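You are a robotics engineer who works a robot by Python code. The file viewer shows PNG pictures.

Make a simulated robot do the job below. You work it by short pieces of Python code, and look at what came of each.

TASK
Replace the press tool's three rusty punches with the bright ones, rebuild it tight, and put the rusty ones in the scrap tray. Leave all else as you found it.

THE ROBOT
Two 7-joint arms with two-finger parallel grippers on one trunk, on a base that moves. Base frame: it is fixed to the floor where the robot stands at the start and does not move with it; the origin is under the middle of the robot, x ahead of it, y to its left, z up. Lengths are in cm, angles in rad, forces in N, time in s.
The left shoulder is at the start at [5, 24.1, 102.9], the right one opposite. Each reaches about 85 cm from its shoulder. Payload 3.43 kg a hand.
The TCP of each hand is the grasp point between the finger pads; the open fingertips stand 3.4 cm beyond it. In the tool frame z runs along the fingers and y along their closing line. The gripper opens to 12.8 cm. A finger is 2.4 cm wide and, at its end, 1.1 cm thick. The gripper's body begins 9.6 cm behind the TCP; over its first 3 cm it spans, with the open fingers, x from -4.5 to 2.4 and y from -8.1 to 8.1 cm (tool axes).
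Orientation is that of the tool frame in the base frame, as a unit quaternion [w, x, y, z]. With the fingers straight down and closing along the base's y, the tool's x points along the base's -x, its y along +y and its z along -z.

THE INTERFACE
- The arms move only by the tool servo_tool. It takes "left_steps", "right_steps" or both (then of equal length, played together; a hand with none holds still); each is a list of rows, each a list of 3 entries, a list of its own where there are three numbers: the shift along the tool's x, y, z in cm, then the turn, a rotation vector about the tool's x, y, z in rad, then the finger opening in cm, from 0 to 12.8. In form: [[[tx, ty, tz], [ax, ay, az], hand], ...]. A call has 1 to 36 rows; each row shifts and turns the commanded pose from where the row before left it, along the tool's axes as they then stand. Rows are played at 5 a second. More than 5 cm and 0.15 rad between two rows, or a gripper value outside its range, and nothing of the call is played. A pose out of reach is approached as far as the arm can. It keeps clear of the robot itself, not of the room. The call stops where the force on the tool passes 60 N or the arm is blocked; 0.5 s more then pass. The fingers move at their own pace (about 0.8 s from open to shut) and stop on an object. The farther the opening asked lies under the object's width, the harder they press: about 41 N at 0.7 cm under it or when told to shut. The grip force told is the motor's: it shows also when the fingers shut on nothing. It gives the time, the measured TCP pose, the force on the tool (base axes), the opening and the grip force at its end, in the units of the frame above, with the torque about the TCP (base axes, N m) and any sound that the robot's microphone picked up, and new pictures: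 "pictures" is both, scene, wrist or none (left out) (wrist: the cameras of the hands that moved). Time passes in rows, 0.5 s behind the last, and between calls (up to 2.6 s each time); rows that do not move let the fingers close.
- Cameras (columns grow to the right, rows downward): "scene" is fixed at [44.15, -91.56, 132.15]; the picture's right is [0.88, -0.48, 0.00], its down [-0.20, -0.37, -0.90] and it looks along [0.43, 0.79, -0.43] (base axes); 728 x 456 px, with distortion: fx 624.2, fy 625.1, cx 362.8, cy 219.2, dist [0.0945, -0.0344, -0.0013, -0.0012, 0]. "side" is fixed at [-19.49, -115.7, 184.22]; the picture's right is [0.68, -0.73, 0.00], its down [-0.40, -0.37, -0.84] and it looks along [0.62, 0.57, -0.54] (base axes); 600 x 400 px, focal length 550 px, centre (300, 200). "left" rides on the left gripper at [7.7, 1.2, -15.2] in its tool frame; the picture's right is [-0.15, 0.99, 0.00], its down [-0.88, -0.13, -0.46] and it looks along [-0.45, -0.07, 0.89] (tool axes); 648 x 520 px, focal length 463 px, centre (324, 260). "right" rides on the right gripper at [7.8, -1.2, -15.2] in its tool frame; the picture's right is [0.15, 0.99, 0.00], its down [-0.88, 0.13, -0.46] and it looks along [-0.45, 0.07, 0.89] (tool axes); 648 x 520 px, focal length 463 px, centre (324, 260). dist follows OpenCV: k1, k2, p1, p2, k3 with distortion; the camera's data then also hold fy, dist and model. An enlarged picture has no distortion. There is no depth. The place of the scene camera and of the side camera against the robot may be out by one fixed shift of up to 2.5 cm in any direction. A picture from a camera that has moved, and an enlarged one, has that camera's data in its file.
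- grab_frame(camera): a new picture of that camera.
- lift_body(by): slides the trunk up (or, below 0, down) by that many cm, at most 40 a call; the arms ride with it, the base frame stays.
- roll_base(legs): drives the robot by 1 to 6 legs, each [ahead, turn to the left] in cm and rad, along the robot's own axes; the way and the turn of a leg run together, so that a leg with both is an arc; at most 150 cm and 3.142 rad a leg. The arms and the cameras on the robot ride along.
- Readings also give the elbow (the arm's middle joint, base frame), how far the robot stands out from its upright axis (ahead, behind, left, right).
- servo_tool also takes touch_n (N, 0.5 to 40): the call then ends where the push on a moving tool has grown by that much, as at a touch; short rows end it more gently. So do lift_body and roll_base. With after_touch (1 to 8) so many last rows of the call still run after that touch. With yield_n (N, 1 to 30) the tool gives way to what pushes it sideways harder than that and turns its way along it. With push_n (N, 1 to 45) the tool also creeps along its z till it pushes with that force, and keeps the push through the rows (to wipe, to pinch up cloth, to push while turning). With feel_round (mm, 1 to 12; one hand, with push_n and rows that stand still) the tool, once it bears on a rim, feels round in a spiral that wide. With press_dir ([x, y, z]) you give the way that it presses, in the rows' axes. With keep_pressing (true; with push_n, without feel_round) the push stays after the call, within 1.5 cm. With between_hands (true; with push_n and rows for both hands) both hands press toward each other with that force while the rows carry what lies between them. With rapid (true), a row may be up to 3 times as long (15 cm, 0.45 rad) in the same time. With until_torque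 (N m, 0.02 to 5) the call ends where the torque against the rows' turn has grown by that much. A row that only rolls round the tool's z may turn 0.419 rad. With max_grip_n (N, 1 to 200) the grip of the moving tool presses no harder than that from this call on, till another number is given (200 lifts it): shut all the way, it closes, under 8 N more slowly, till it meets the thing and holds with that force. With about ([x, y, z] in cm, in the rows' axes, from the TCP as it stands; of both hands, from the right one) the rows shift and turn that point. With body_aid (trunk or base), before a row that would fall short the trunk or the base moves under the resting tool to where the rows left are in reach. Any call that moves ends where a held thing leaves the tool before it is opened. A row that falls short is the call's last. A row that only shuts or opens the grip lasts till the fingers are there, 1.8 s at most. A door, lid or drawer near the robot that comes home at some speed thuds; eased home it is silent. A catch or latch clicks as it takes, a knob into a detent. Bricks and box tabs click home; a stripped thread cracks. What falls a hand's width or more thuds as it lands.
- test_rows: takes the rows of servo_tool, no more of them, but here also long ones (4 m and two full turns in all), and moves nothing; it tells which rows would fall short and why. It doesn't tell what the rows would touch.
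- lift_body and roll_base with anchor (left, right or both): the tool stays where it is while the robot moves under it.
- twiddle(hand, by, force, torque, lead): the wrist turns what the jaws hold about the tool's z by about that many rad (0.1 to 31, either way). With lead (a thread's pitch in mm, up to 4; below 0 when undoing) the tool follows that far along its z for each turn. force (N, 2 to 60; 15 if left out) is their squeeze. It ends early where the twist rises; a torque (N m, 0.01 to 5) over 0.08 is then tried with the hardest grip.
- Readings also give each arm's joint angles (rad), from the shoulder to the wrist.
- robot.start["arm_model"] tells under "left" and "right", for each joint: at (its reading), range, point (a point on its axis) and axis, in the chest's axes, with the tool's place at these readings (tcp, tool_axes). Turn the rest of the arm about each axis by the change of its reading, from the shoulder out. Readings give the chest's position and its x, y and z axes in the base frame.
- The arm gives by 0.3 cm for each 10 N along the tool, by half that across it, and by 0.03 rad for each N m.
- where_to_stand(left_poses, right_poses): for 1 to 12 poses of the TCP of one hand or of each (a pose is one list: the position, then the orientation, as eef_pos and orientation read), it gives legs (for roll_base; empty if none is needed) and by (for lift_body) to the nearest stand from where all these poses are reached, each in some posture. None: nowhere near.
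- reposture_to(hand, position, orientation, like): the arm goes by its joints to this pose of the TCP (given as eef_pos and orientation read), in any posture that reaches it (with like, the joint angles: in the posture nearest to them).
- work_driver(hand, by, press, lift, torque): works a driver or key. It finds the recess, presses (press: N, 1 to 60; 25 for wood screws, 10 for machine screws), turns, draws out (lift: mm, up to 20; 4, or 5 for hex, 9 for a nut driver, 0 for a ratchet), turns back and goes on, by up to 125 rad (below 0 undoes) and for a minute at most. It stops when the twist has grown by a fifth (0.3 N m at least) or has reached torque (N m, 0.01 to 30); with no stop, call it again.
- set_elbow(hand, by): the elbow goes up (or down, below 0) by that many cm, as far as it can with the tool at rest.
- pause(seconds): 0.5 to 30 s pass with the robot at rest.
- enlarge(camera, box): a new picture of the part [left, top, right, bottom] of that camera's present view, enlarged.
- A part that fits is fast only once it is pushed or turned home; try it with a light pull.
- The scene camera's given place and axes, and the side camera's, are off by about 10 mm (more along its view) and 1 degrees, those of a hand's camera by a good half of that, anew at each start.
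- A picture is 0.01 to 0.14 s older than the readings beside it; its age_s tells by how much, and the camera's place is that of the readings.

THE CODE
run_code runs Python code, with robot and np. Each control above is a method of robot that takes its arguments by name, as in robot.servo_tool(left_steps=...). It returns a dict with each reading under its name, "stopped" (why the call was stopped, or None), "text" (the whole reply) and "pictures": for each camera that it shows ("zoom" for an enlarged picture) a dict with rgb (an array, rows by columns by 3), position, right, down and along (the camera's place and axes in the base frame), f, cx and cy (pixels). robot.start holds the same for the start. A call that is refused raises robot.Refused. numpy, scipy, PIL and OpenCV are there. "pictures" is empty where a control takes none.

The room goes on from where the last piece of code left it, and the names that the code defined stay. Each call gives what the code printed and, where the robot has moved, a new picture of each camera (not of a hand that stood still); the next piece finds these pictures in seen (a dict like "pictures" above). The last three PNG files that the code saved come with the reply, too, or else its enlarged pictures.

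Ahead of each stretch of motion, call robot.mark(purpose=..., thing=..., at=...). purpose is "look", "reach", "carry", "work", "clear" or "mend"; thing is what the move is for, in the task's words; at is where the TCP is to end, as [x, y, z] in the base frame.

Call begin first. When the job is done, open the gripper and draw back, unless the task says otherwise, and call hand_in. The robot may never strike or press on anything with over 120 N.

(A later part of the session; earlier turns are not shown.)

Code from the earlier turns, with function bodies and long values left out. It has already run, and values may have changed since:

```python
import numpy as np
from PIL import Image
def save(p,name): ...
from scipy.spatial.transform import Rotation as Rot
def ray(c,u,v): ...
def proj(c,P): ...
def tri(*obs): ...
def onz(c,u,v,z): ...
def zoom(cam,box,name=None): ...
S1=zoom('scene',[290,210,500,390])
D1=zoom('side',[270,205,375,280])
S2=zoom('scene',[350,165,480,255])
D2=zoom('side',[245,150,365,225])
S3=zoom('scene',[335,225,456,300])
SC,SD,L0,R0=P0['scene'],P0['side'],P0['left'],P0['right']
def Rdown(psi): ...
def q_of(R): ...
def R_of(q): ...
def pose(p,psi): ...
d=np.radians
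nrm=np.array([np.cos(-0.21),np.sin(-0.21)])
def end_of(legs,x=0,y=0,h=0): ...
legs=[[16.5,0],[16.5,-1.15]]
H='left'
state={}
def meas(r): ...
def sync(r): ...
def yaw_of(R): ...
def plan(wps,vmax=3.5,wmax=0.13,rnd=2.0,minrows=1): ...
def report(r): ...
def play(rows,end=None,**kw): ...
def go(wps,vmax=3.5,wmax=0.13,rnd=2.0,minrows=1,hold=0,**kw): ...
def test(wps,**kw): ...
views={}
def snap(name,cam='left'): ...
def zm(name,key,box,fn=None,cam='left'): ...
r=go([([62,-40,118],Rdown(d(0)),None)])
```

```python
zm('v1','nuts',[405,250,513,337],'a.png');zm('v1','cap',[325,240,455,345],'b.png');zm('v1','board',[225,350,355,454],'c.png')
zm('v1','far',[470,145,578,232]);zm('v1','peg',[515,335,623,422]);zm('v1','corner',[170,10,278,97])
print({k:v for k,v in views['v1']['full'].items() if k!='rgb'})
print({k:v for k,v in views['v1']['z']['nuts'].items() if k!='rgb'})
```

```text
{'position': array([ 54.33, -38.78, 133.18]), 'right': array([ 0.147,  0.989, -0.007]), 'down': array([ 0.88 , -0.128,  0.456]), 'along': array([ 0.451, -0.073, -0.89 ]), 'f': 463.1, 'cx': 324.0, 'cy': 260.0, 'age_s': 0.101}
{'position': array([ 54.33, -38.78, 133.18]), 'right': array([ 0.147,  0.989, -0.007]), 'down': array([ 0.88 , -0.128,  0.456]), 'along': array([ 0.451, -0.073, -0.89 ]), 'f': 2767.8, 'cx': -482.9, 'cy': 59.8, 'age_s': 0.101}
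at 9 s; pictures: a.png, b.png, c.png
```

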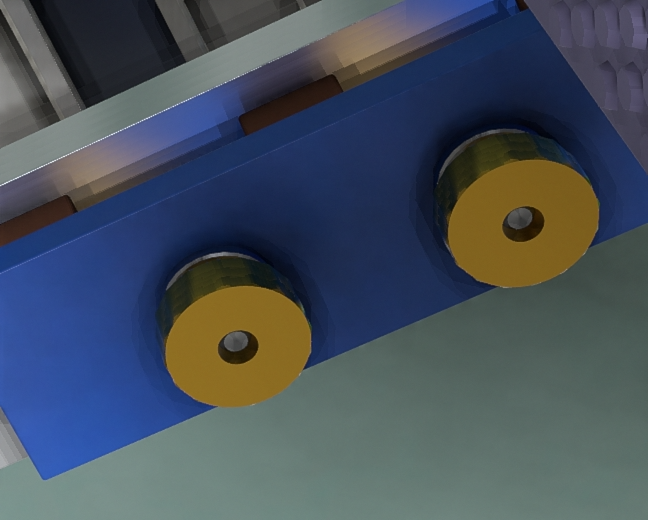

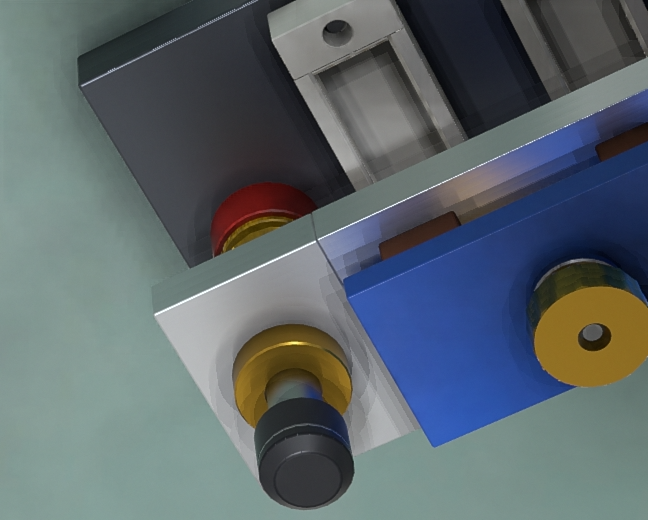

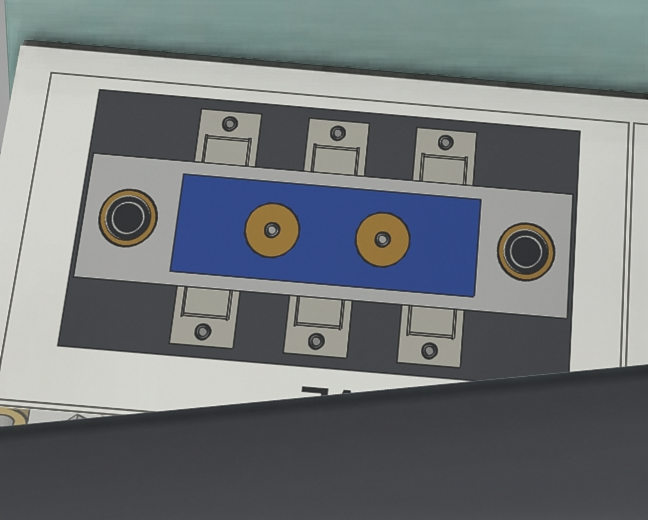

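```python
r=go([([75,-30,112],Rdown(d(58)),None)])
snap('v2');
```

```text
t 11.4 stop None | p [ 74.98 -29.97 111.97] dp [-0.02  0.03 -0.03] yaw 57.90 dR [-0.005  0.004 -0.002] | F [1.0, 0.6, 0.6] T [-0.02, 0.01, 0.02] | w 12.81 gf 0.1 | j [2.578, 1.047, -2.175, 1.85, -1.047, 1.738, -0.291]
   ["left joints allow a turn about the tool's z of: [2.793, -3.316]"]
at 11 s; pictures: scene, left, side
```

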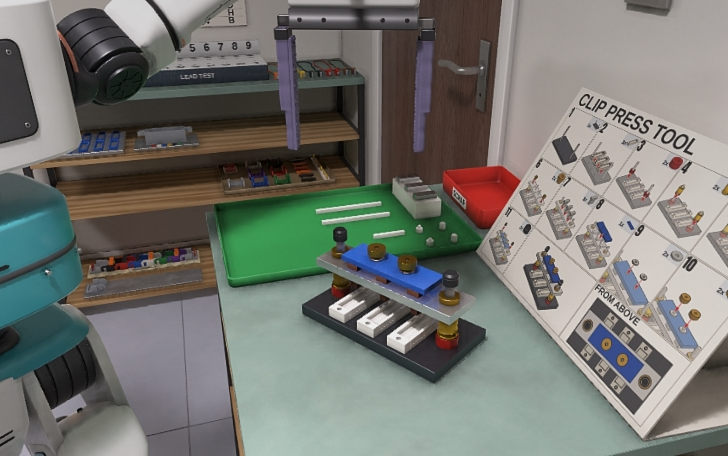

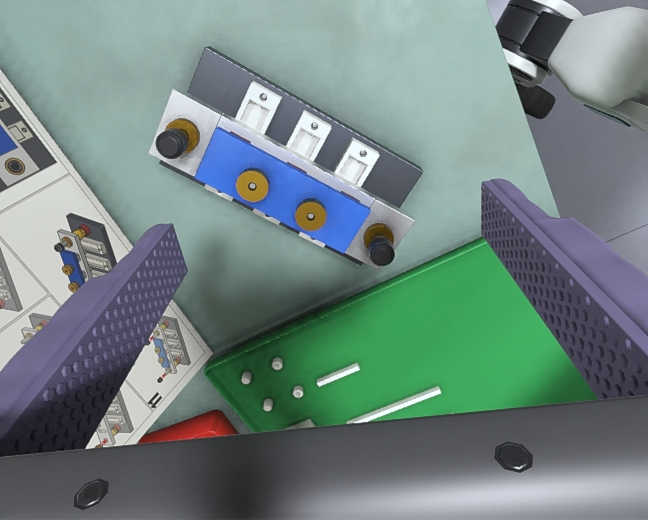

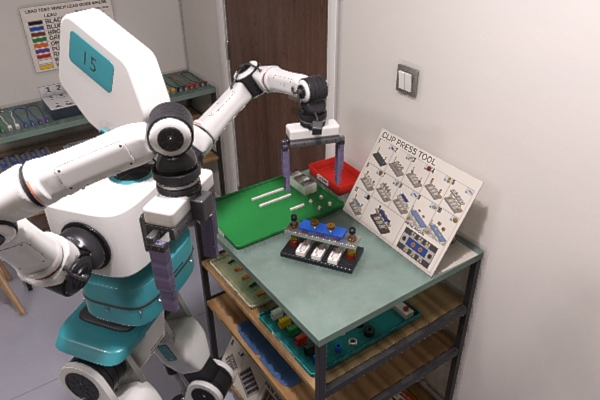

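```python
zm('v2','nuts',[228,157,336,244],'a.png');zm('v2','cap',[140,35,300,165],'b.png');zm('v2','pegs',[230,340,338,427],'c.png')
zm('v2','capA',[325,130,475,270]);zm('v2','bars',[310,345,450,440]);
```

```text
at 11 s; pictures: a.png, b.png, c.png
```

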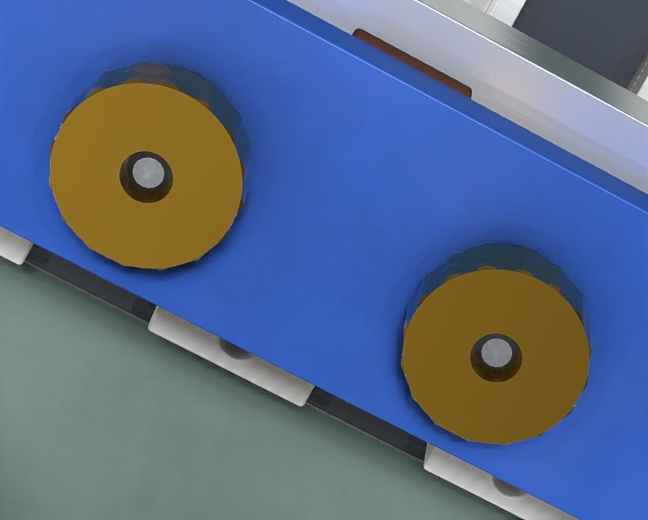

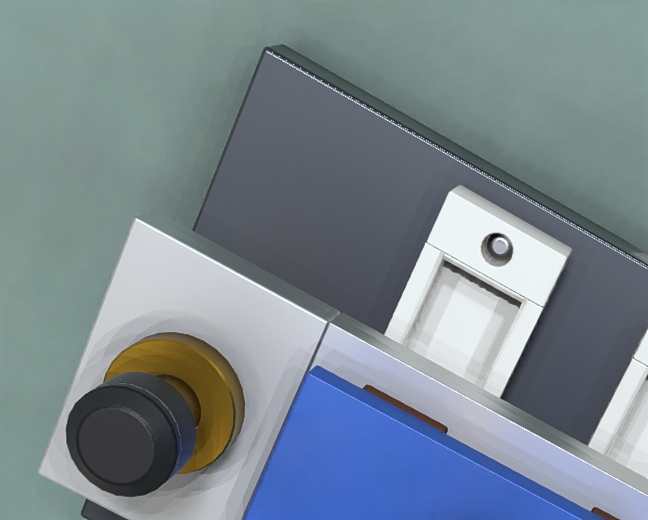

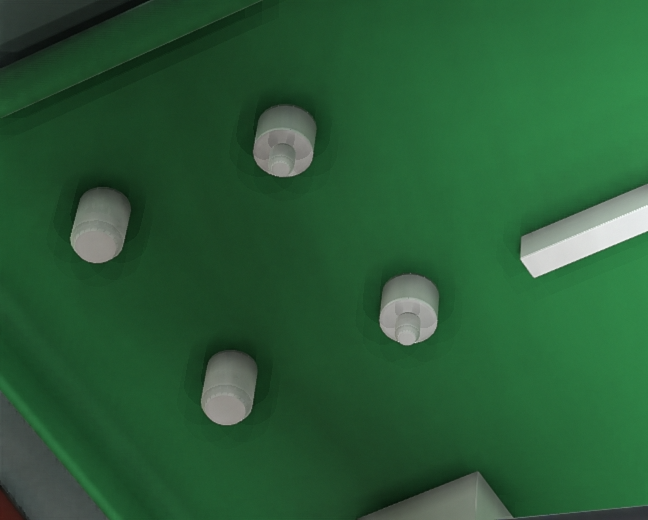

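```python
save(views['v2']['z']['capA'],'a.png');save(views['v1']['z']['far'],'b.png');save(views['v1']['z']['peg'],'c.png')
```

```text
at 11 s; pictures: a.png, b.png, c.png
```

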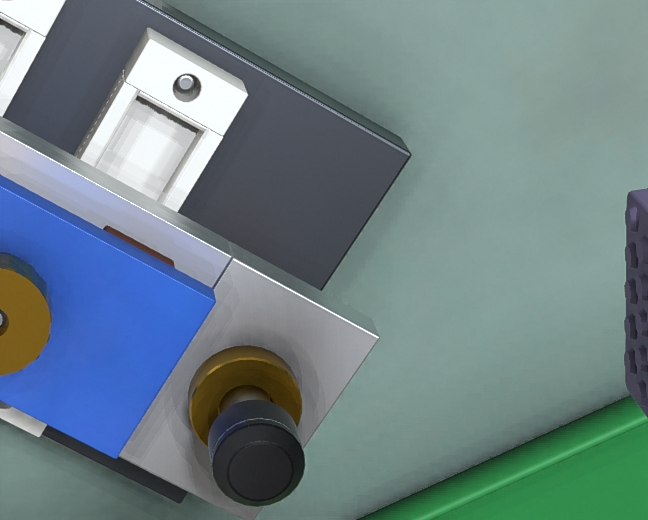

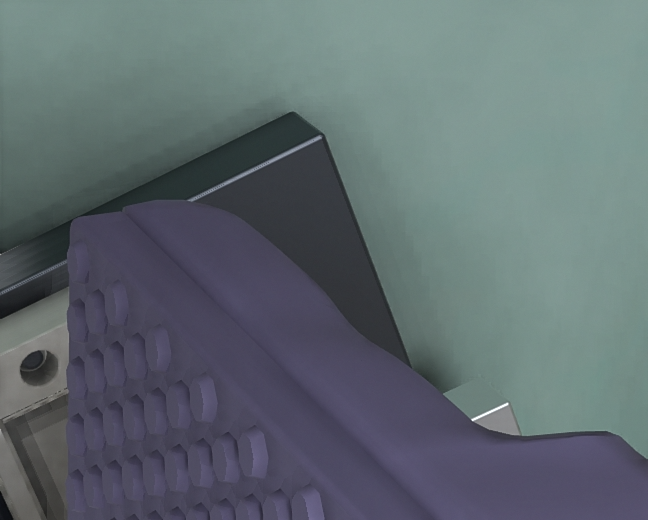

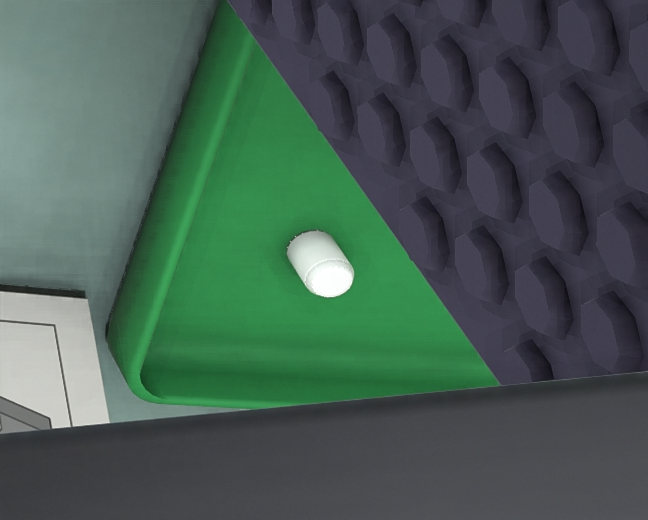

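```python
OBS={}
def ob(name,v,key,u,vv): OBS.setdefault(name,[]).append((v,key,u,vv))
ob('nutB','v1','nuts',238.5,346.5);ob('nutA','v1','nuts',523,223.5)
ob('studB','v1','nuts',235.5,341);ob('studA','v1','nuts',519.5,218)
ob('nutB','v2','nuts',146.5,176.5);ob('nutA','v2','nuts',496.5,357)
ob('studB','v2','nuts',148,172.5);ob('studA','v2','nuts',496.5,352)
ob('baseNB','v1','cap',80,87);ob('baseNB','v2','cap',265,50)
ob('topNB','v1','cap',155,315);ob('topNB','v2','cap',135,220)
ob('blueNB','v1','cap',348,297);ob('blueNB','v2','cap',310,372)
ob('capB','v1','cap',306.5,477);ob('capB','v2','cap',115,446)
ob('dieB','v1','cap',337.5,33);ob('dieB','v2','cap',497,249)
ob('baseNA','v1','far',324,136);ob('baseNA','v2','capA',410,155)
ob('topNA','v1','far',509,403);ob('topNA','v2','capA',378,338)
ob('dieA','v1','far',38.5,368);ob('dieA','v2','capA',187,87)
ob('peg2','v1','peg',330.5,280);ob('peg2','v2','pegs',96,246)
ob('blueFB','v1','nuts',45,479);ob('blueFB','v2','full',195,178)
def camof(v,key): return views[v]['full'] if key=='full' else views[v]['z'][key]
for n,o in OBS.items():
    print(n,*tri(*[(camof(v,k),a,b) for v,k,a,b in o]))
```

```text
nutB [ 80.523 -31.213  95.083] [0.17 0.17]
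nutA [ 78.914 -26.64   94.912] [0.184 0.184]
studB [ 80.535 -31.216  94.897] [0.165 0.165]
studA [ 78.919 -26.639  94.73 ] [0.184 0.184]
baseNB [ 78.156 -40.82   86.129] [0.111 0.111]
topNB [ 80.821 -39.721  91.955] [0.118 0.118]
blueNB [ 79.905 -35.79   93.575] [0.141 0.141]
capB [ 82.713 -37.101  95.636] [0.136 0.136]
dieB [ 77.041 -34.997  87.316] [0.147 0.147]
baseNA [ 70.708 -20.614  85.58 ] [0.189 0.189]
topNA [ 73.58  -19.712  91.366] [0.188 0.188]
dieA [ 73.716 -25.937  87.088] [0.17 0.17]
peg2 [100.411 -13.687  86.183] [0.322 0.322]
blueFB [ 83.75  -34.3    93.708] [0.143 0.143]
at 11 s; pictures: none, as the robot has not moved
```

```python
r=go([([79,-26.7,104],Rdown(d(110)),4.6)])
snap('v3');
```

```text
t 13.6 stop None | p [ 78.96 -26.75 103.83] dp [-0.04 -0.05 -0.17] yaw 109.95 dR [-0.005  0.003 -0.001] | F [0.0, 0.3, -0.9] T [0.0, 0.01, 0.02] | w 4.6 gf 0.0 | j [2.452, 1.297, -2.192, 1.979, -1.278, 1.696, 0.548]
   ["left joints allow a turn about the tool's z of: [3.491, -2.443]"]
at 14 s; pictures: scene, left, side
```

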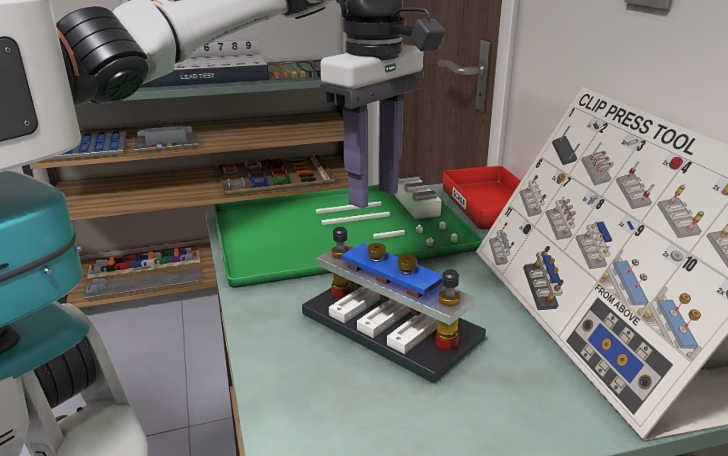

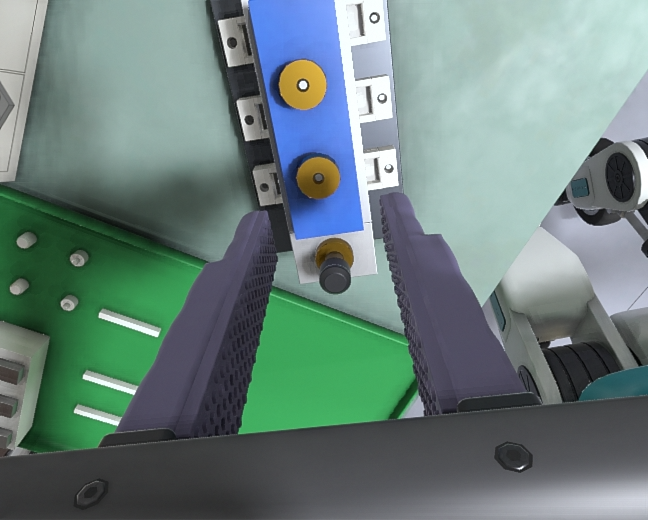

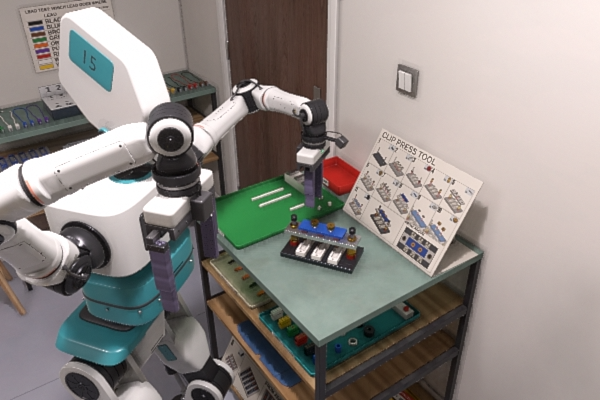

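```python
zm('v3','nuts',[215,45,415,205],'a.png');zm('v3','cap',[255,175,415,303],'b.png');zm('v3','pegs',[0,225,120,321],'c.png')
zm('v3','die',[310,0,418,87]);zm('v3','bars',[0,295,190,447]);
```

```text
at 14 s; pictures: a.png, b.png, c.png
```

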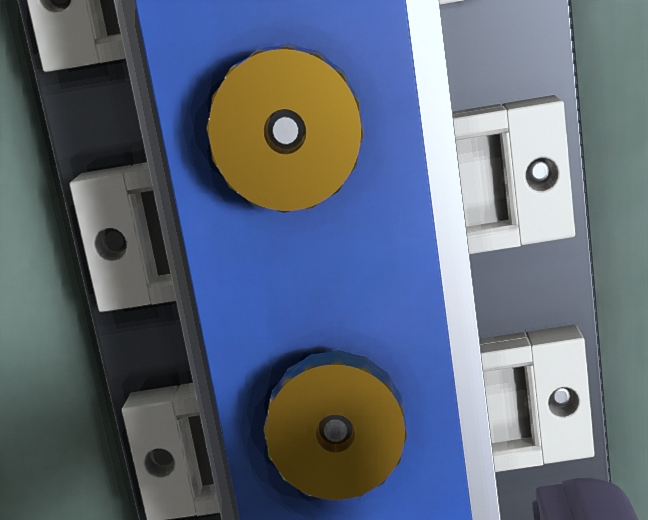

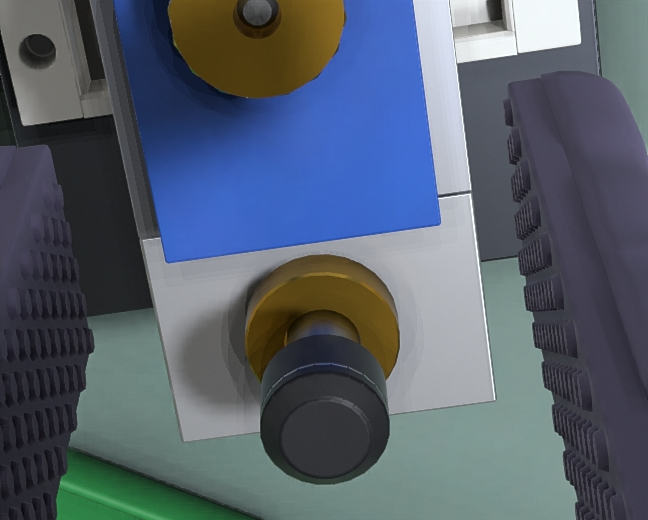

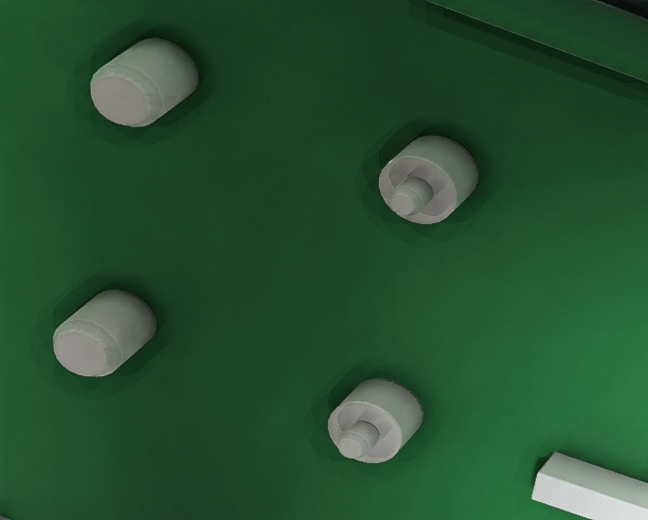

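```python
save(views['v3']['z']['die'],'a.png');save(views['v3']['z']['bars'],'b.png');zm('v3','scene',[300,160,440,290],'c.png',cam='scene');
```

```text
at 14 s; pictures: a.png, b.png, c.png
```

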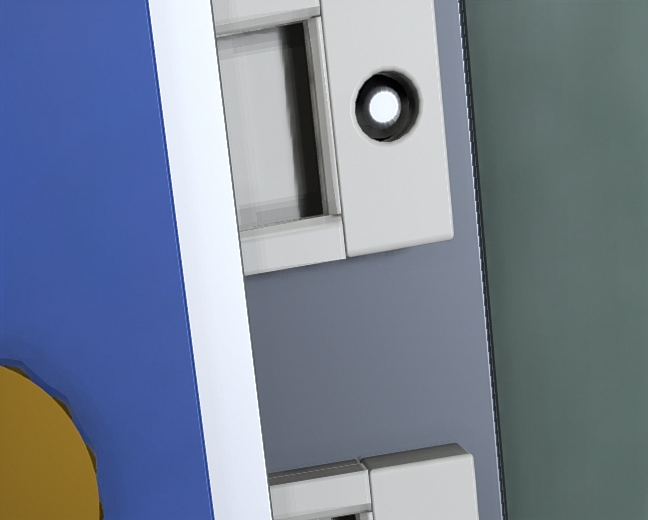

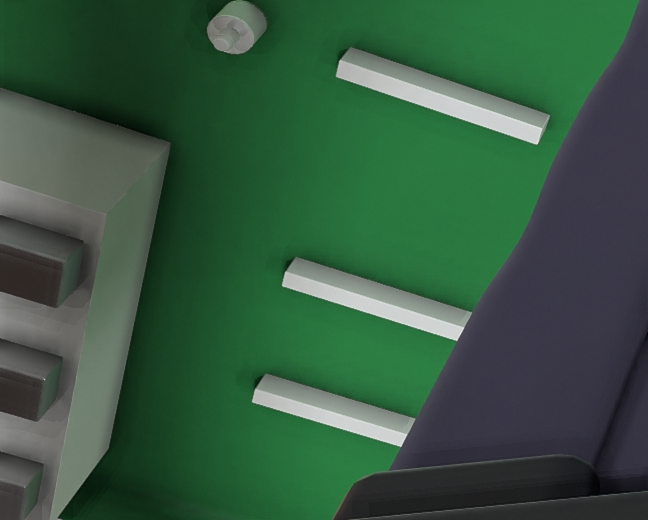

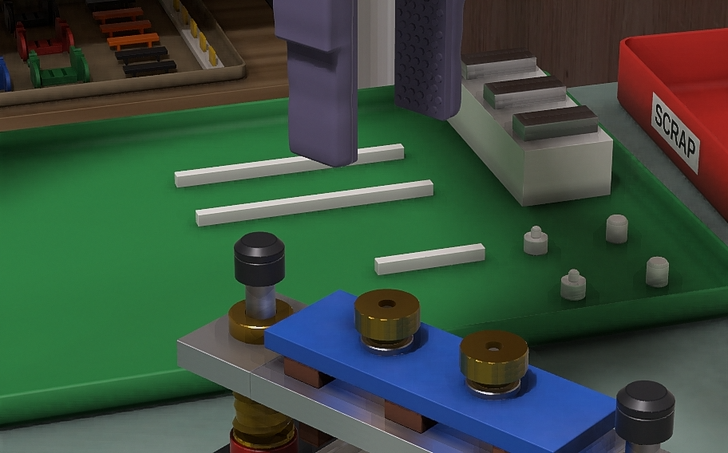

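```python
from scipy.optimize import least_squares
ob('nutB','v3','nuts',285,130.5);ob('studB','v3','nuts',285.5,130.5);ob('nutA','v3','nuts',335.5,432.5);ob('studA','v3','nuts',336,429.5)
ob('dieA','v3','nuts',563.5,402);ob('dieB','v3','die',387.5,105.5)
ob('topNA','v3','cap',495,400);ob('topFA','v3','cap',183,442);ob('blueNA','v3','cap',440,224);ob('blueFA','v3','cap',166,262);ob('capA','v3','cap',325,437)
ob('capA','v2','capA',259,469);ob('blueNA','v2','capA',215,302);ob('blueFA','v2','capA',118,457)
ob('peg2','v3','pegs',119,101);ob('peg1','v3','pegs',81,353);ob('pin2','v3','pegs',403,204);ob('pin1','v3','pegs',349.5,448)
ob('peg1','v2','pegs',226,408);ob('pin2','v2','pegs',281,168);ob('pin1','v2','pegs',407,338)
ob('shortF1','v2','pegs',534,277);ob('shortF1','v3','bars',336,76)
ob('rackNbot','v2','pegs',478,472);ob('rackNbot','v3','bars',171,143);ob('rackNtop','v3','bars',106,213)
OBS['blueFB']=[o for o in OBS['blueFB'] if o[1]!='full']
views['S']={'z':{'1':S1,'2':S2,'3':S3,'4':views['v3']['z']['scene']},'full':SC,'cam':'scene'}
views['D']={'z':{'1':D1,'2':D2},'full':SD,'cam':'side'}
for n,a,b in [('nutA',('3',250,134),('1',258,87)),('nutB',('3',433,207),('1',344,107)),
 ('capA',('3',33,21),('1',148,54)),('capB',('3',693,279),('1',459,124)),
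 ('blueNA',('3',40,177),('1',172,119)),('blueFA',('3',168,111),('1',201,77)),('blueNB',('3',538,393),('1',407,169)),('blueFB',None,('1',431,126)),
 ('baseNA',('1',129,240),('1',76,253)),('baseNB',('1',463,411),('1',458,348)),('baseFB',('1',593,299),('1',520,227)),('baseNBbot',('1',463,438),('1',458,371)),
 ('topNB',('1',504,270),('1',479,219)),('topNA',('1',166,121),('1',98,131)),('topFB',('1',568,219),('1',504,164)),
 ('dieA',('1',223,249),('1',184,246)),('dieB',('1',373,323),('1',355,288)),
 ('pin1',('2',386,303),('2',328,261)),('pin2',('2',440,366),('2',372,293)),('peg1',('2',503,290),('2',379,243)),('peg2',('2',561,351),('2',423,274)),
 ('rackNtop',('2',369,193),('2',303,203)),('rackNbot',('2',366,271),('2',303,237))]:
    if a: ob(n,'S',*a)
    if b: ob(n,'D',*b)
def cmat(c): return np.stack([c['right'],c['down'],c['along']],1)
# nominal camera in tool frame
tl=[];Rl=[]
for v in ('v0','v1','v2','v3'):
    p,R=views[v]['meas'];c=views[v]['full'];tl.append(R.inv().apply(c['position']-p));Rl.append(R.inv()*Rot.from_matrix(cmat(c)))
print(np.array(tl)); TC=np.mean(tl,0);RC=Rot.concatenate(Rl).mean()
def corr(c,e,ev=None):
    R=Rot.from_matrix(cmat(c)); p=np.array(c['position'])+R.apply(e[:3]); R=R*Rot.from_rotvec(e[3:6])
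    if ev is not None:
        piv=np.array(c['position'])-(Rot.from_matrix(cmat(c))*RC.inv()).apply(TC)
        dR=Rot.from_rotvec(ev[3:]); p=piv+dR.apply(p-piv)+ev[:3]; R=dR*R
    M=R.as_matrix(); o=dict(c); o.update(position=p,right=M[:,0],down=M[:,1],along=M[:,2]); return o
def toolcam(c):
    M=RC.as_matrix(); o=dict(c); o.update(position=TC,right=M[:,0],down=M[:,1],along=M[:,2]); return o
FING=[('v0','tipL',256,138,1,-1,12.81),('v0','tipL',348,428,-1,-1,12.81),('v0','tipR',190,128,1,1,12.81),('v0','tipR',187,444,-1,1,12.81),
      ('v3','cap',50,144,1,-1,4.6),('v3','cap',507,82,1,1,4.6)]
LEVEL=[('nutA','nutB'),('capA','capB'),('baseNA','baseNB'),('baseNB','baseFB'),('topNA','topNB'),('topNA','topFA'),('topNB','topFB'),('blueNA','blueNB'),('blueNA','blueFA'),('blueNB','blueFB'),('dieA','dieB'),('pin1','pin2'),('peg1','peg2')]
CAL={}
def BA(verbose=True):
    names=[n for n in OBS]; hv=sorted({o[0] for n in names for o in OBS[n]}-{'S','D'})
    X0=[]
    for n in names:
        if n in CAL.get('P',{}): X0.append(CAL['P'][n])
        elif len({o[0] for o in OBS[n]})>1: X0.append(tri(*[(camof(v,k),a,b) for v,k,a,b in OBS[n]])[0])
        else:
            v,k,a,b=OBS[n][0]; X0.append(onz(camof(v,k),a,b,91))
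    x0=np.concatenate([np.zeros(18+3+6*len(hv)),np.ravel(X0)])
    def unpack(x):
        return x[:6],x[6:12],x[12:18],x[18:21],{v:x[21+6*i:27+6*i] for i,v in enumerate(hv)},{n:x[21+6*len(hv)+3*i:24+6*len(hv)+3*i] for i,n in enumerate(names)}
    def res(x,lab=None):
        eh,es,ed,fg,ev,P=unpack(x);out=[];cache={}
        for n in names:
            for v,k,a,b in OBS[n]:
                if (v,k) not in cache:
                    c=camof(v,k); cache[v,k]=corr(c,es) if v=='S' else corr(c,ed) if v=='D' else corr(c,eh,ev[v])
                e=(proj(cache[v,k],P[n])-[a,b])/1.2; out+=list(e)
                if lab is not None and np.abs(e).max()>2: lab.append((n,v,e*1.2))
        for v,k,a,b,sx,sy,w in FING:
            e=(proj(corr(toolcam(camof(v,k)),eh),[sx*(1.2+fg[0]),sy*(w/2+fg[1]),3.4+fg[2]])-[a,b])/3;out+=list(e)
            if lab is not None: lab.append(('fing',v,e*3))
        out+=list(eh/[.4,.4,.4,.008,.008,.008])+list(es/[1.5,1.5,2,.02,.02,.02])+list(ed/[1.5,1.5,2,.02,.02,.02])+list(fg/[.1,.1,.04])
        for v in hv: out+=list(ev[v]/[.05,.05,.05,.001,.001,.001])
        for a,b in LEVEL:
            if a in P and b in P: out.append((P[a][2]-P[b][2])/0.02)
        return np.array(out)
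    s=least_squares(res,x0,loss='soft_l1',f_scale=2.0,x_scale='jac')
    eh,es,ed,fg,ev,P=unpack(s.x);CAL.update(eh=eh,es=es,ed=ed,fg=fg,ev=ev,P=P)
    cov=np.linalg.pinv(s.jac.T@s.jac);sd=unpack(np.sqrt(np.diag(cov)));CAL['sd']=sd[5]
    if verbose:
        lab=[];res(s.x,lab);print('cost',s.cost,len(s.fun)-len(s.x))
        print('eh',eh,sd[0]);print('es',es);print('ed',ed);print('fg',fg)
        for v in hv: print(v,ev[v][:3],ev[v][3:]*1000)
        for l in lab: print(l)
        for n in names: print(n,P[n],sd[5][n])
BA()
```

```text
[[  7.773   1.059 -15.27 ]
 [  7.664   1.038 -15.209]
 [  7.836   1.123 -15.31 ]
 [  7.791   1.235 -15.287]]
cost 58.09498219613107 140
eh [ 0.174 -0.187  0.537  0.001 -0.013 -0.005] [0.03  0.034 0.1   0.001 0.001 0.001]
es [-1.559 -0.642  2.227 -0.007 -0.005  0.005]
ed [-0.576 -0.058  2.052  0.009 -0.011  0.006]
fg [-0.024  0.043 -0.005]
v1 [ 0.006 -0.062  0.011] [ 0.049 -0.221 -2.993]
v2 [-0.025 -0.009 -0.033] [-0.641  0.423 -0.295]
v3 [0.019 0.071 0.022] [ 0.695 -0.168  2.896]
('baseNB', 'v1', array([ 0.037, -2.495]))
('topNB', 'D', array([-2.6  ,  1.947]))
('blueNB', 'D', array([-1.442,  3.14 ]))
('blueNA', 'S', array([-0.003,  2.499]))
('rackNbot', 'D', array([-2.062,  2.489]))
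('fing', 'v0', array([0.263, 0.955]))
('fing', 'v0', array([ 0.782, -0.435]))
('fing', 'v0', array([ 0.403, -1.439]))
('fing', 'v0', array([ 1.679, -0.208]))
('fing', 'v3', array([ 0.325, -0.006]))
('fing', 'v3', array([-2.205,  0.107]))
nutB [ 81.126 -31.423  93.502] [0.049 0.05  0.125]
nutA [ 79.389 -26.787  93.501] [0.046 0.054 0.125]
studB [ 81.122 -31.426  93.36 ] [0.051 0.05  0.133]
studA [ 79.39  -26.792  93.33 ] [0.047 0.055 0.131]
baseNB [ 78.893 -41.444  83.841] [0.06  0.057 0.151]
topNB [ 81.587 -40.23   90.066] [0.059 0.054 0.134]
blueNB [ 80.622 -36.149  91.754] [0.054 0.051 0.131]
capB [ 83.344 -37.458  94.182] [0.06  0.053 0.126]
dieB [ 77.633 -35.377  85.357] [0.047 0.049 0.142]
baseNA [ 71.084 -20.712  83.838] [0.05  0.067 0.152]
topNA [ 73.903 -19.868  90.067] [0.045 0.065 0.133]
dieA [ 74.162 -26.107  85.352] [0.045 0.055 0.142]
peg2 [102.287 -13.207  83.506] [0.158 0.135 0.229]
blueFB [ 84.685 -34.593  91.758] [0.068 0.056 0.132]
topFA [ 79.028 -17.941  90.067] [0.053 0.078 0.135]
blueNA [ 75.908 -23.56   91.762] [0.043 0.06  0.13 ]
blueFA [ 79.93  -22.051  91.751] [0.049 0.066 0.131]
capA [ 77.143 -20.828  94.174] [0.045 0.068 0.126]
peg1 [103.311  -8.357  83.506] [0.166 0.158 0.23 ]
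pin2 [ 97.933 -12.369  83.676] [0.131 0.132 0.217]
pin1 [98.986 -7.489 83.675] [0.139 0.153 0.218]
shortF1 [96.279 -6.653 83.099] [0.168 0.21  0.3  ]
rackNbot [101.168  -2.898  82.497] [0.178 0.205 0.262]
rackNtop [101.217  -2.9    85.555] [0.189 0.23  0.259]
baseFB [ 89.572 -37.399  83.841] [0.119 0.104 0.153]
baseNBbot [ 78.729 -41.66   82.466] [0.227 0.238 0.304]
topFB [ 86.724 -38.208  90.064] [0.109 0.1   0.135]
at 14 s; pictures: none, as the robot has not moved
```

```python
print(TC,RC.as_matrix())
def camtcp(c):
    R=Rot.from_matrix(cmat(c))*RC.inv(); return np.array(c['position'])-R.apply(TC),R
for v in ('v0','v1','v2','v3'):
    p,R=camtcp(views[v]['full']);pm,Rm=views[v]['meas'];pc,Rc=views[v]['cmd']
    print(v,p-pc,pm-pc,(R*Rc.inv()).as_rotvec()*1000,(Rm*Rc.inv()).as_rotvec()*1000)
for i in range(2):
    c=robot.grab_frame(camera='left')['pictures']['left'];print(c['position'],c['along'],c['right'])
print(seen['left']['position'])
def C(v,k='full'):
    c=camof(v,k)
    if v=='S': return corr(c,CAL['es'])
    if v=='D': return corr(c,CAL['ed'])
    return corr(c,CAL['eh'],CAL['ev'].get(v))
c=C('v3','nuts')
print('nut dia',np.linalg.norm(onz(c,207,130,93.5)-onz(c,362.5,130,93.5)),'hole',np.linalg.norm(onz(c,264,130,93.5)-onz(c,306,130,93.5)),'flat',np.linalg.norm(onz(c,273,130,93.35)-onz(c,298,130,93.35)))
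from PIL import ImageDraw
def circ(cn,r,n=48): 
    t=np.linspace(0,2*np.pi,n); return np.array(cn)+np.stack([r*np.cos(t),r*np.sin(t),0*t],1)
def draw(c,lines,fn,scale=1,crop=None):
    im=Image.fromarray(np.asarray(c['rgb']).astype(np.uint8))
    off=np.zeros(2)
    if crop: im=im.crop(crop);off=np.array(crop[:2])
    im=im.resize((int(im.width*scale),int(im.height*scale)),Image.LANCZOS);dr=ImageDraw.Draw(im)
    for i,L in enumerate(lines):
        uv=(proj(c,np.array(L))-off)*scale; dr.line([tuple(a) for a in uv],fill=['red','lime','cyan','yellow','magenta','white'][i%6],width=1)
    im.save(fn)
nb=CAL['P']['nutB']
draw(C('S','3'),[circ(nb,1.26),circ(nb-[0,0,1.0],1.26),circ(nb-[0,0,1.5],1.0),circ(nb-[0,0,1.74],1.0)],'a.png',4,(350,160,530,310))
Image.fromarray(S3['rgb'].astype(np.uint8)).crop((350,160,530,310)).resize((720,600),Image.LANCZOS).save('b.png')
```

```text
[  7.766   1.114 -15.269] [[-0.146 -0.881 -0.451]
 [ 0.989 -0.13  -0.067]
 [ 0.    -0.456  0.89 ]]
v0 [-0.114 -0.053  0.009] [0. 0. 0.] [-2.197  3.504 -1.099] [0. 0. 0.]
v1 [ 0.089 -0.001 -0.085] [-0.01  0.03 -0.02] [-6.552  0.402 -0.939] [-8.  0. -4.]
v2 [-0.074  0.011  0.022] [-0.02  0.03 -0.03] [-2.294  4.967 -2.008] [-4.658  4.278 -1.785]
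v3 [-0.135 -0.142 -0.166] [-0.04 -0.05 -0.17] [-6.855  3.601 -2.608] [-4.914  3.441 -0.868]
[ 80.51 -34.42 119.15] [-0.093  0.441 -0.893] [-0.98  -0.198  0.005]
[ 80.51 -34.42 119.15] [-0.093  0.441 -0.893] [-0.98  -0.198  0.005]
[ 80.51 -34.42 119.15]
nut dia 2.449539677517929 hole 0.6616098025201024 flat 0.39616602403840007
at 14 s; pictures: a.png, b.png
```

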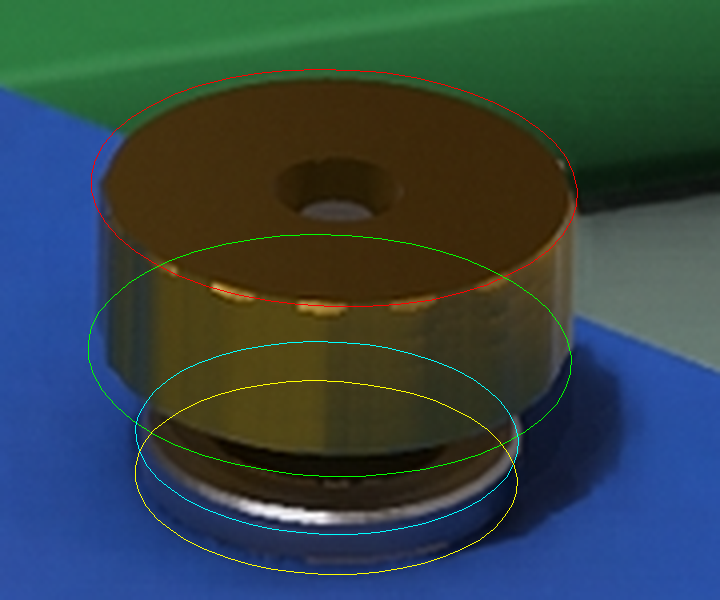

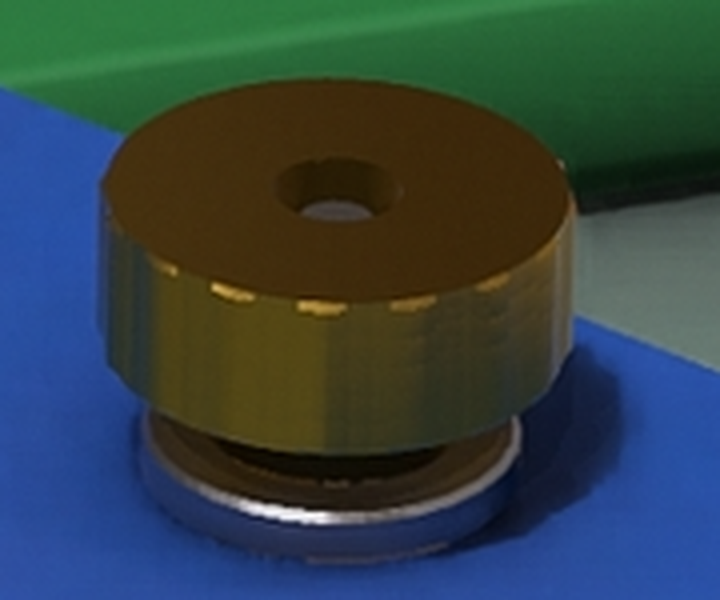

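```python
def vpose(v):
    V=views[v]
    if 'avg' not in V:
        p,R=camtcp(V['full']);pm,Rm=V['meas'];V['avg']=((p+pm)/2,Rot.concatenate([R,Rm]).mean())
    return V['avg']
def place(c,p,R):
    M=(R*RC).as_matrix();o=dict(c);o.update(position=p+R.apply(TC),right=M[:,0],down=M[:,1],along=M[:,2]);return o
def camof(v,key):
    c=views[v]['full'] if key=='full' else views[v]['z'][key]
    if v in('S','D'): return c
    return place(c,*vpose(v))
import inspect
def tcp_of(v):
    p,R=vpose(v);e=CAL['ev'].get(v)
    if e is not None: p=p+e[:3];R=Rot.from_rotvec(e[3:])*R
    return p,R
BA()
p,R=tcp_of('v3');print(p,(R*Rdown(d(110)).inv()).as_rotvec())
state.update(p=p,R=R)
nA=CAL['P']['nutA'].copy()
robot.mark(purpose='reach',thing='thumb nut',at=[nA[0],nA[1],95.95])
r=go([([nA[0],nA[1],95.95],Rdown(d(110)),3.6)],vmax=2.0)
snap('v4');zm('v4','nut',[250,150,410,278],'a.png');zm('v4','scene',[335,215,456,290],'b.png',cam='scene');zm('v4','nutB',[230,20,390,148],'c.png')
```

```text
cost 52.757601526659414 140
eh [ 0.154 -0.188  0.528  0.001 -0.012 -0.005] [0.029 0.034 0.099 0.001 0.001 0.001]
es [-1.498 -0.517  2.108 -0.006 -0.005  0.004]
ed [-0.548  0.072  1.709  0.01  -0.011  0.005]
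fg [-0.023  0.046 -0.005]
v1 [ 0.012 -0.06   0.001] [-0.14  -0.118 -1.933]
v2 [-0.034  0.008 -0.006] [-0.19   0.313 -0.418]
v3 [0.021 0.045 0.006] [ 0.33  -0.17   2.241]
('topNB', 'D', array([-2.575,  1.919]))
('blueNB', 'D', array([-1.415,  3.134]))
('blueNA', 'S', array([-0.044,  2.468]))
('rackNbot', 'D', array([-1.991,  2.496]))
('fing', 'v0', array([0.17 , 0.964]))
('fing', 'v0', array([ 0.651, -0.332]))
('fing', 'v0', array([ 0.254, -1.401]))
('fing', 'v0', array([ 1.405, -0.254]))
('fing', 'v3', array([0.275, 0.003]))
('fing', 'v3', array([-1.966,  0.081]))
nutB [ 81.175 -31.389  93.413] [0.049 0.048 0.124]
nutA [ 79.431 -26.74   93.413] [0.046 0.052 0.124]
studB [ 81.173 -31.392  93.267] [0.051 0.048 0.132]
studA [ 79.432 -26.745  93.24 ] [0.047 0.053 0.13 ]
baseNB [ 78.934 -41.44   83.732] [0.06  0.055 0.15 ]
topNB [ 81.635 -40.223  89.974] [0.059 0.053 0.132]
blueNB [ 80.667 -36.13   91.664] [0.054 0.049 0.13 ]
capB [ 83.399 -37.442  94.097] [0.06  0.051 0.125]
dieB [ 77.669 -35.355  85.251] [0.047 0.047 0.141]
baseNA [ 71.099 -20.65   83.729] [0.05  0.065 0.15 ]
topNA [ 73.924 -19.802  89.975] [0.045 0.063 0.132]
dieA [ 74.185 -26.06   85.248] [0.045 0.053 0.141]
peg2 [102.333 -13.154  83.461] [0.154 0.13  0.224]
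blueFB [ 84.741 -34.57   91.668] [0.068 0.054 0.131]
topFA [ 79.062 -17.867  89.975] [0.053 0.076 0.133]
blueNA [ 75.938 -23.505  91.672] [0.044 0.058 0.129]
blueFA [ 79.97  -21.99   91.663] [0.05  0.064 0.13 ]
capA [ 77.176 -20.763  94.089] [0.046 0.066 0.125]
peg1 [103.355  -8.298  83.461] [0.161 0.152 0.224]
pin2 [ 97.982 -12.308  83.619] [0.129 0.128 0.213]
pin1 [99.034 -7.42  83.618] [0.137 0.149 0.214]
shortF1 [96.323 -6.585 83.042] [0.166 0.206 0.296]
rackNbot [101.204  -2.838  82.456] [0.174 0.199 0.256]
rackNtop [101.256  -2.839  85.517] [0.185 0.225 0.253]
baseFB [ 89.646 -37.372  83.732] [0.119 0.103 0.151]
baseNBbot [ 78.782 -41.646  82.342] [0.227 0.238 0.303]
topFB [ 86.786 -38.191  89.971] [0.109 0.099 0.134]
[ 78.934 -26.751 103.838] [-0.006  0.003  0.001]
t 15.9 stop None | p [ 79.53 -26.52  96.03] dp [0.099 0.22  0.08 ] yaw 109.79 dR [ 0.004 -0.001 -0.004] | F [-1.7, 0.3, -0.3] T [0.01, 0.01, 0.0] | w 3.58 gf 0.0 | j [2.218, 1.356, -2.161, 2.033, -1.436, 1.559, 0.552]
   ["left joints allow a turn about the tool's z of: [3.491, -2.443]"]
at 16 s; pictures: scene, left, side, a.png, b.png, c.png
```

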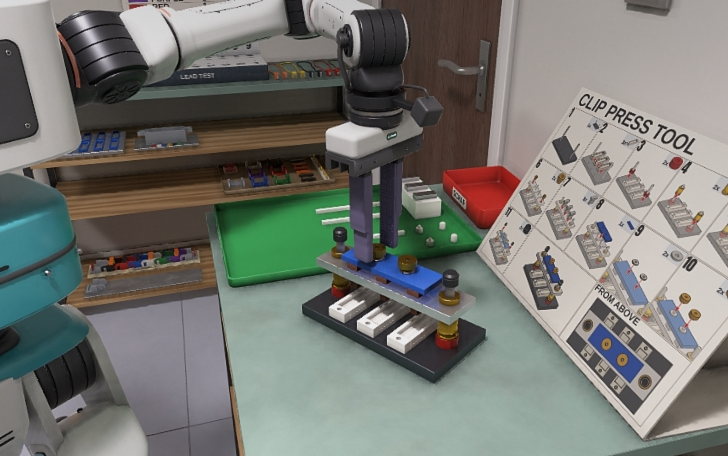

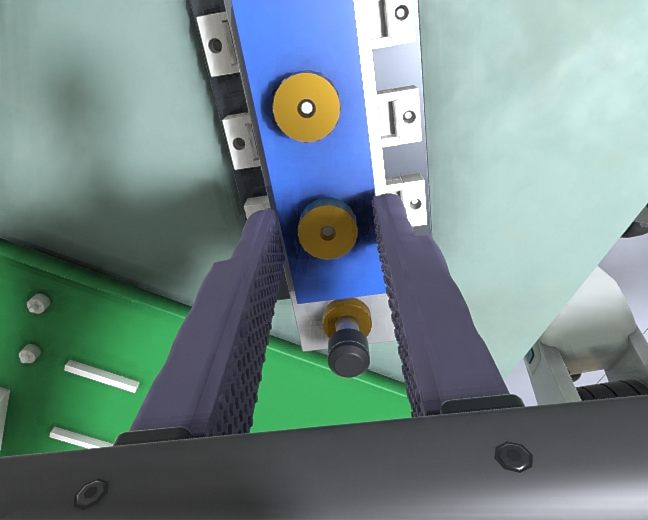

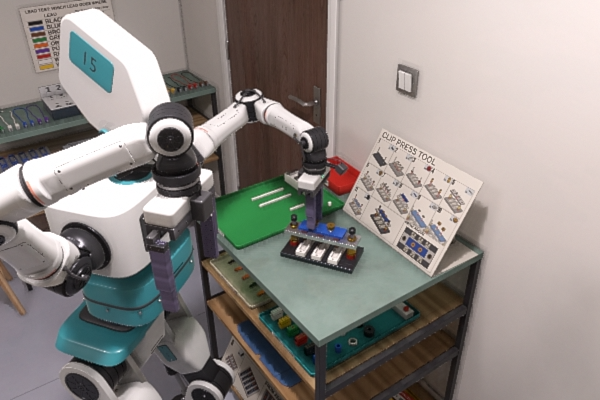

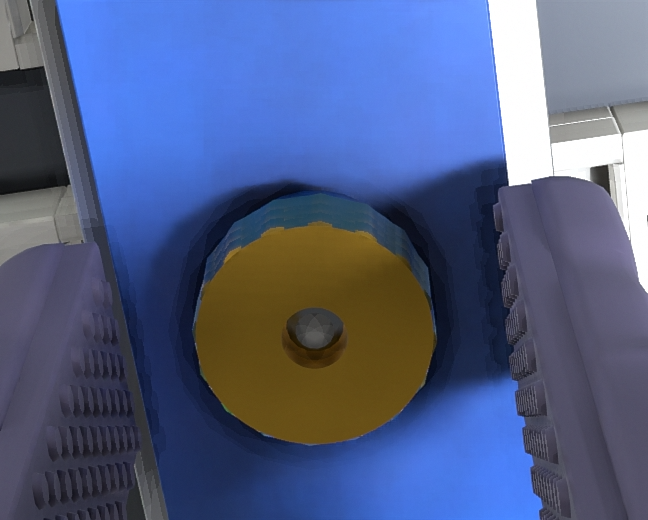

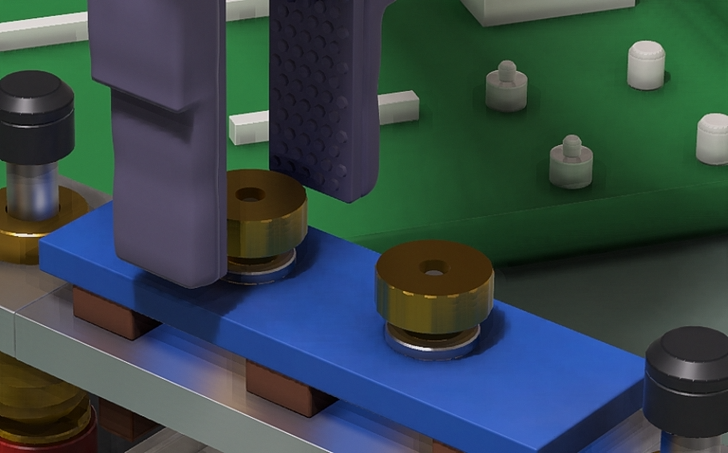

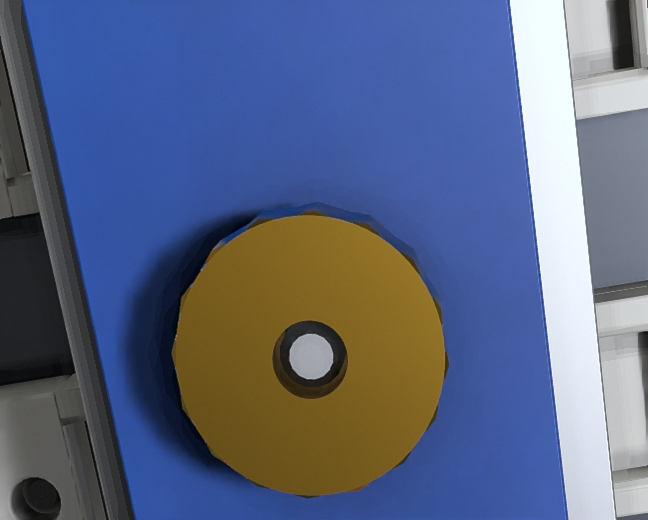

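```python
ob('nutA','v4','nut',314.5,337);ob('studA','v4','nut',315,328);ob('nutB','v4','nutB',310,359);ob('studB','v4','nutB',311.5,357)
FING+=[('v4','nut',97,242,1,-1,3.58),('v4','nut',499,186,1,1,3.58)]
zm('v4','cap',[280,270,420,382],'a.png');zm('v4','pins',[0,280,150,400],'b.png');zm('v4','dies',[370,0,470,230],'c.png')
BA(False)
def intool(v,P):
    p,R=tcp_of(v);return R.inv().apply(np.array(P)-p)
print(CAL['eh'],CAL['ev']['v4']);print(tcp_of('v4')[0],CAL['P']['nutA'],intool('v4',CAL['P']['nutA']),(tcp_of('v4')[1]*Rdown(d(110)).inv()).as_rotvec())
```

```text
[ 0.169 -0.181  0.311  0.    -0.013 -0.005] [-0.039  0.019  0.009  0.     0.     0.   ]
[ 79.454 -26.604  96.048] [ 79.459 -26.772  93.496] [0.169 0.059 2.551] [ 0.004 -0.001 -0.003]
at 16 s; pictures: a.png, b.png, c.png
```

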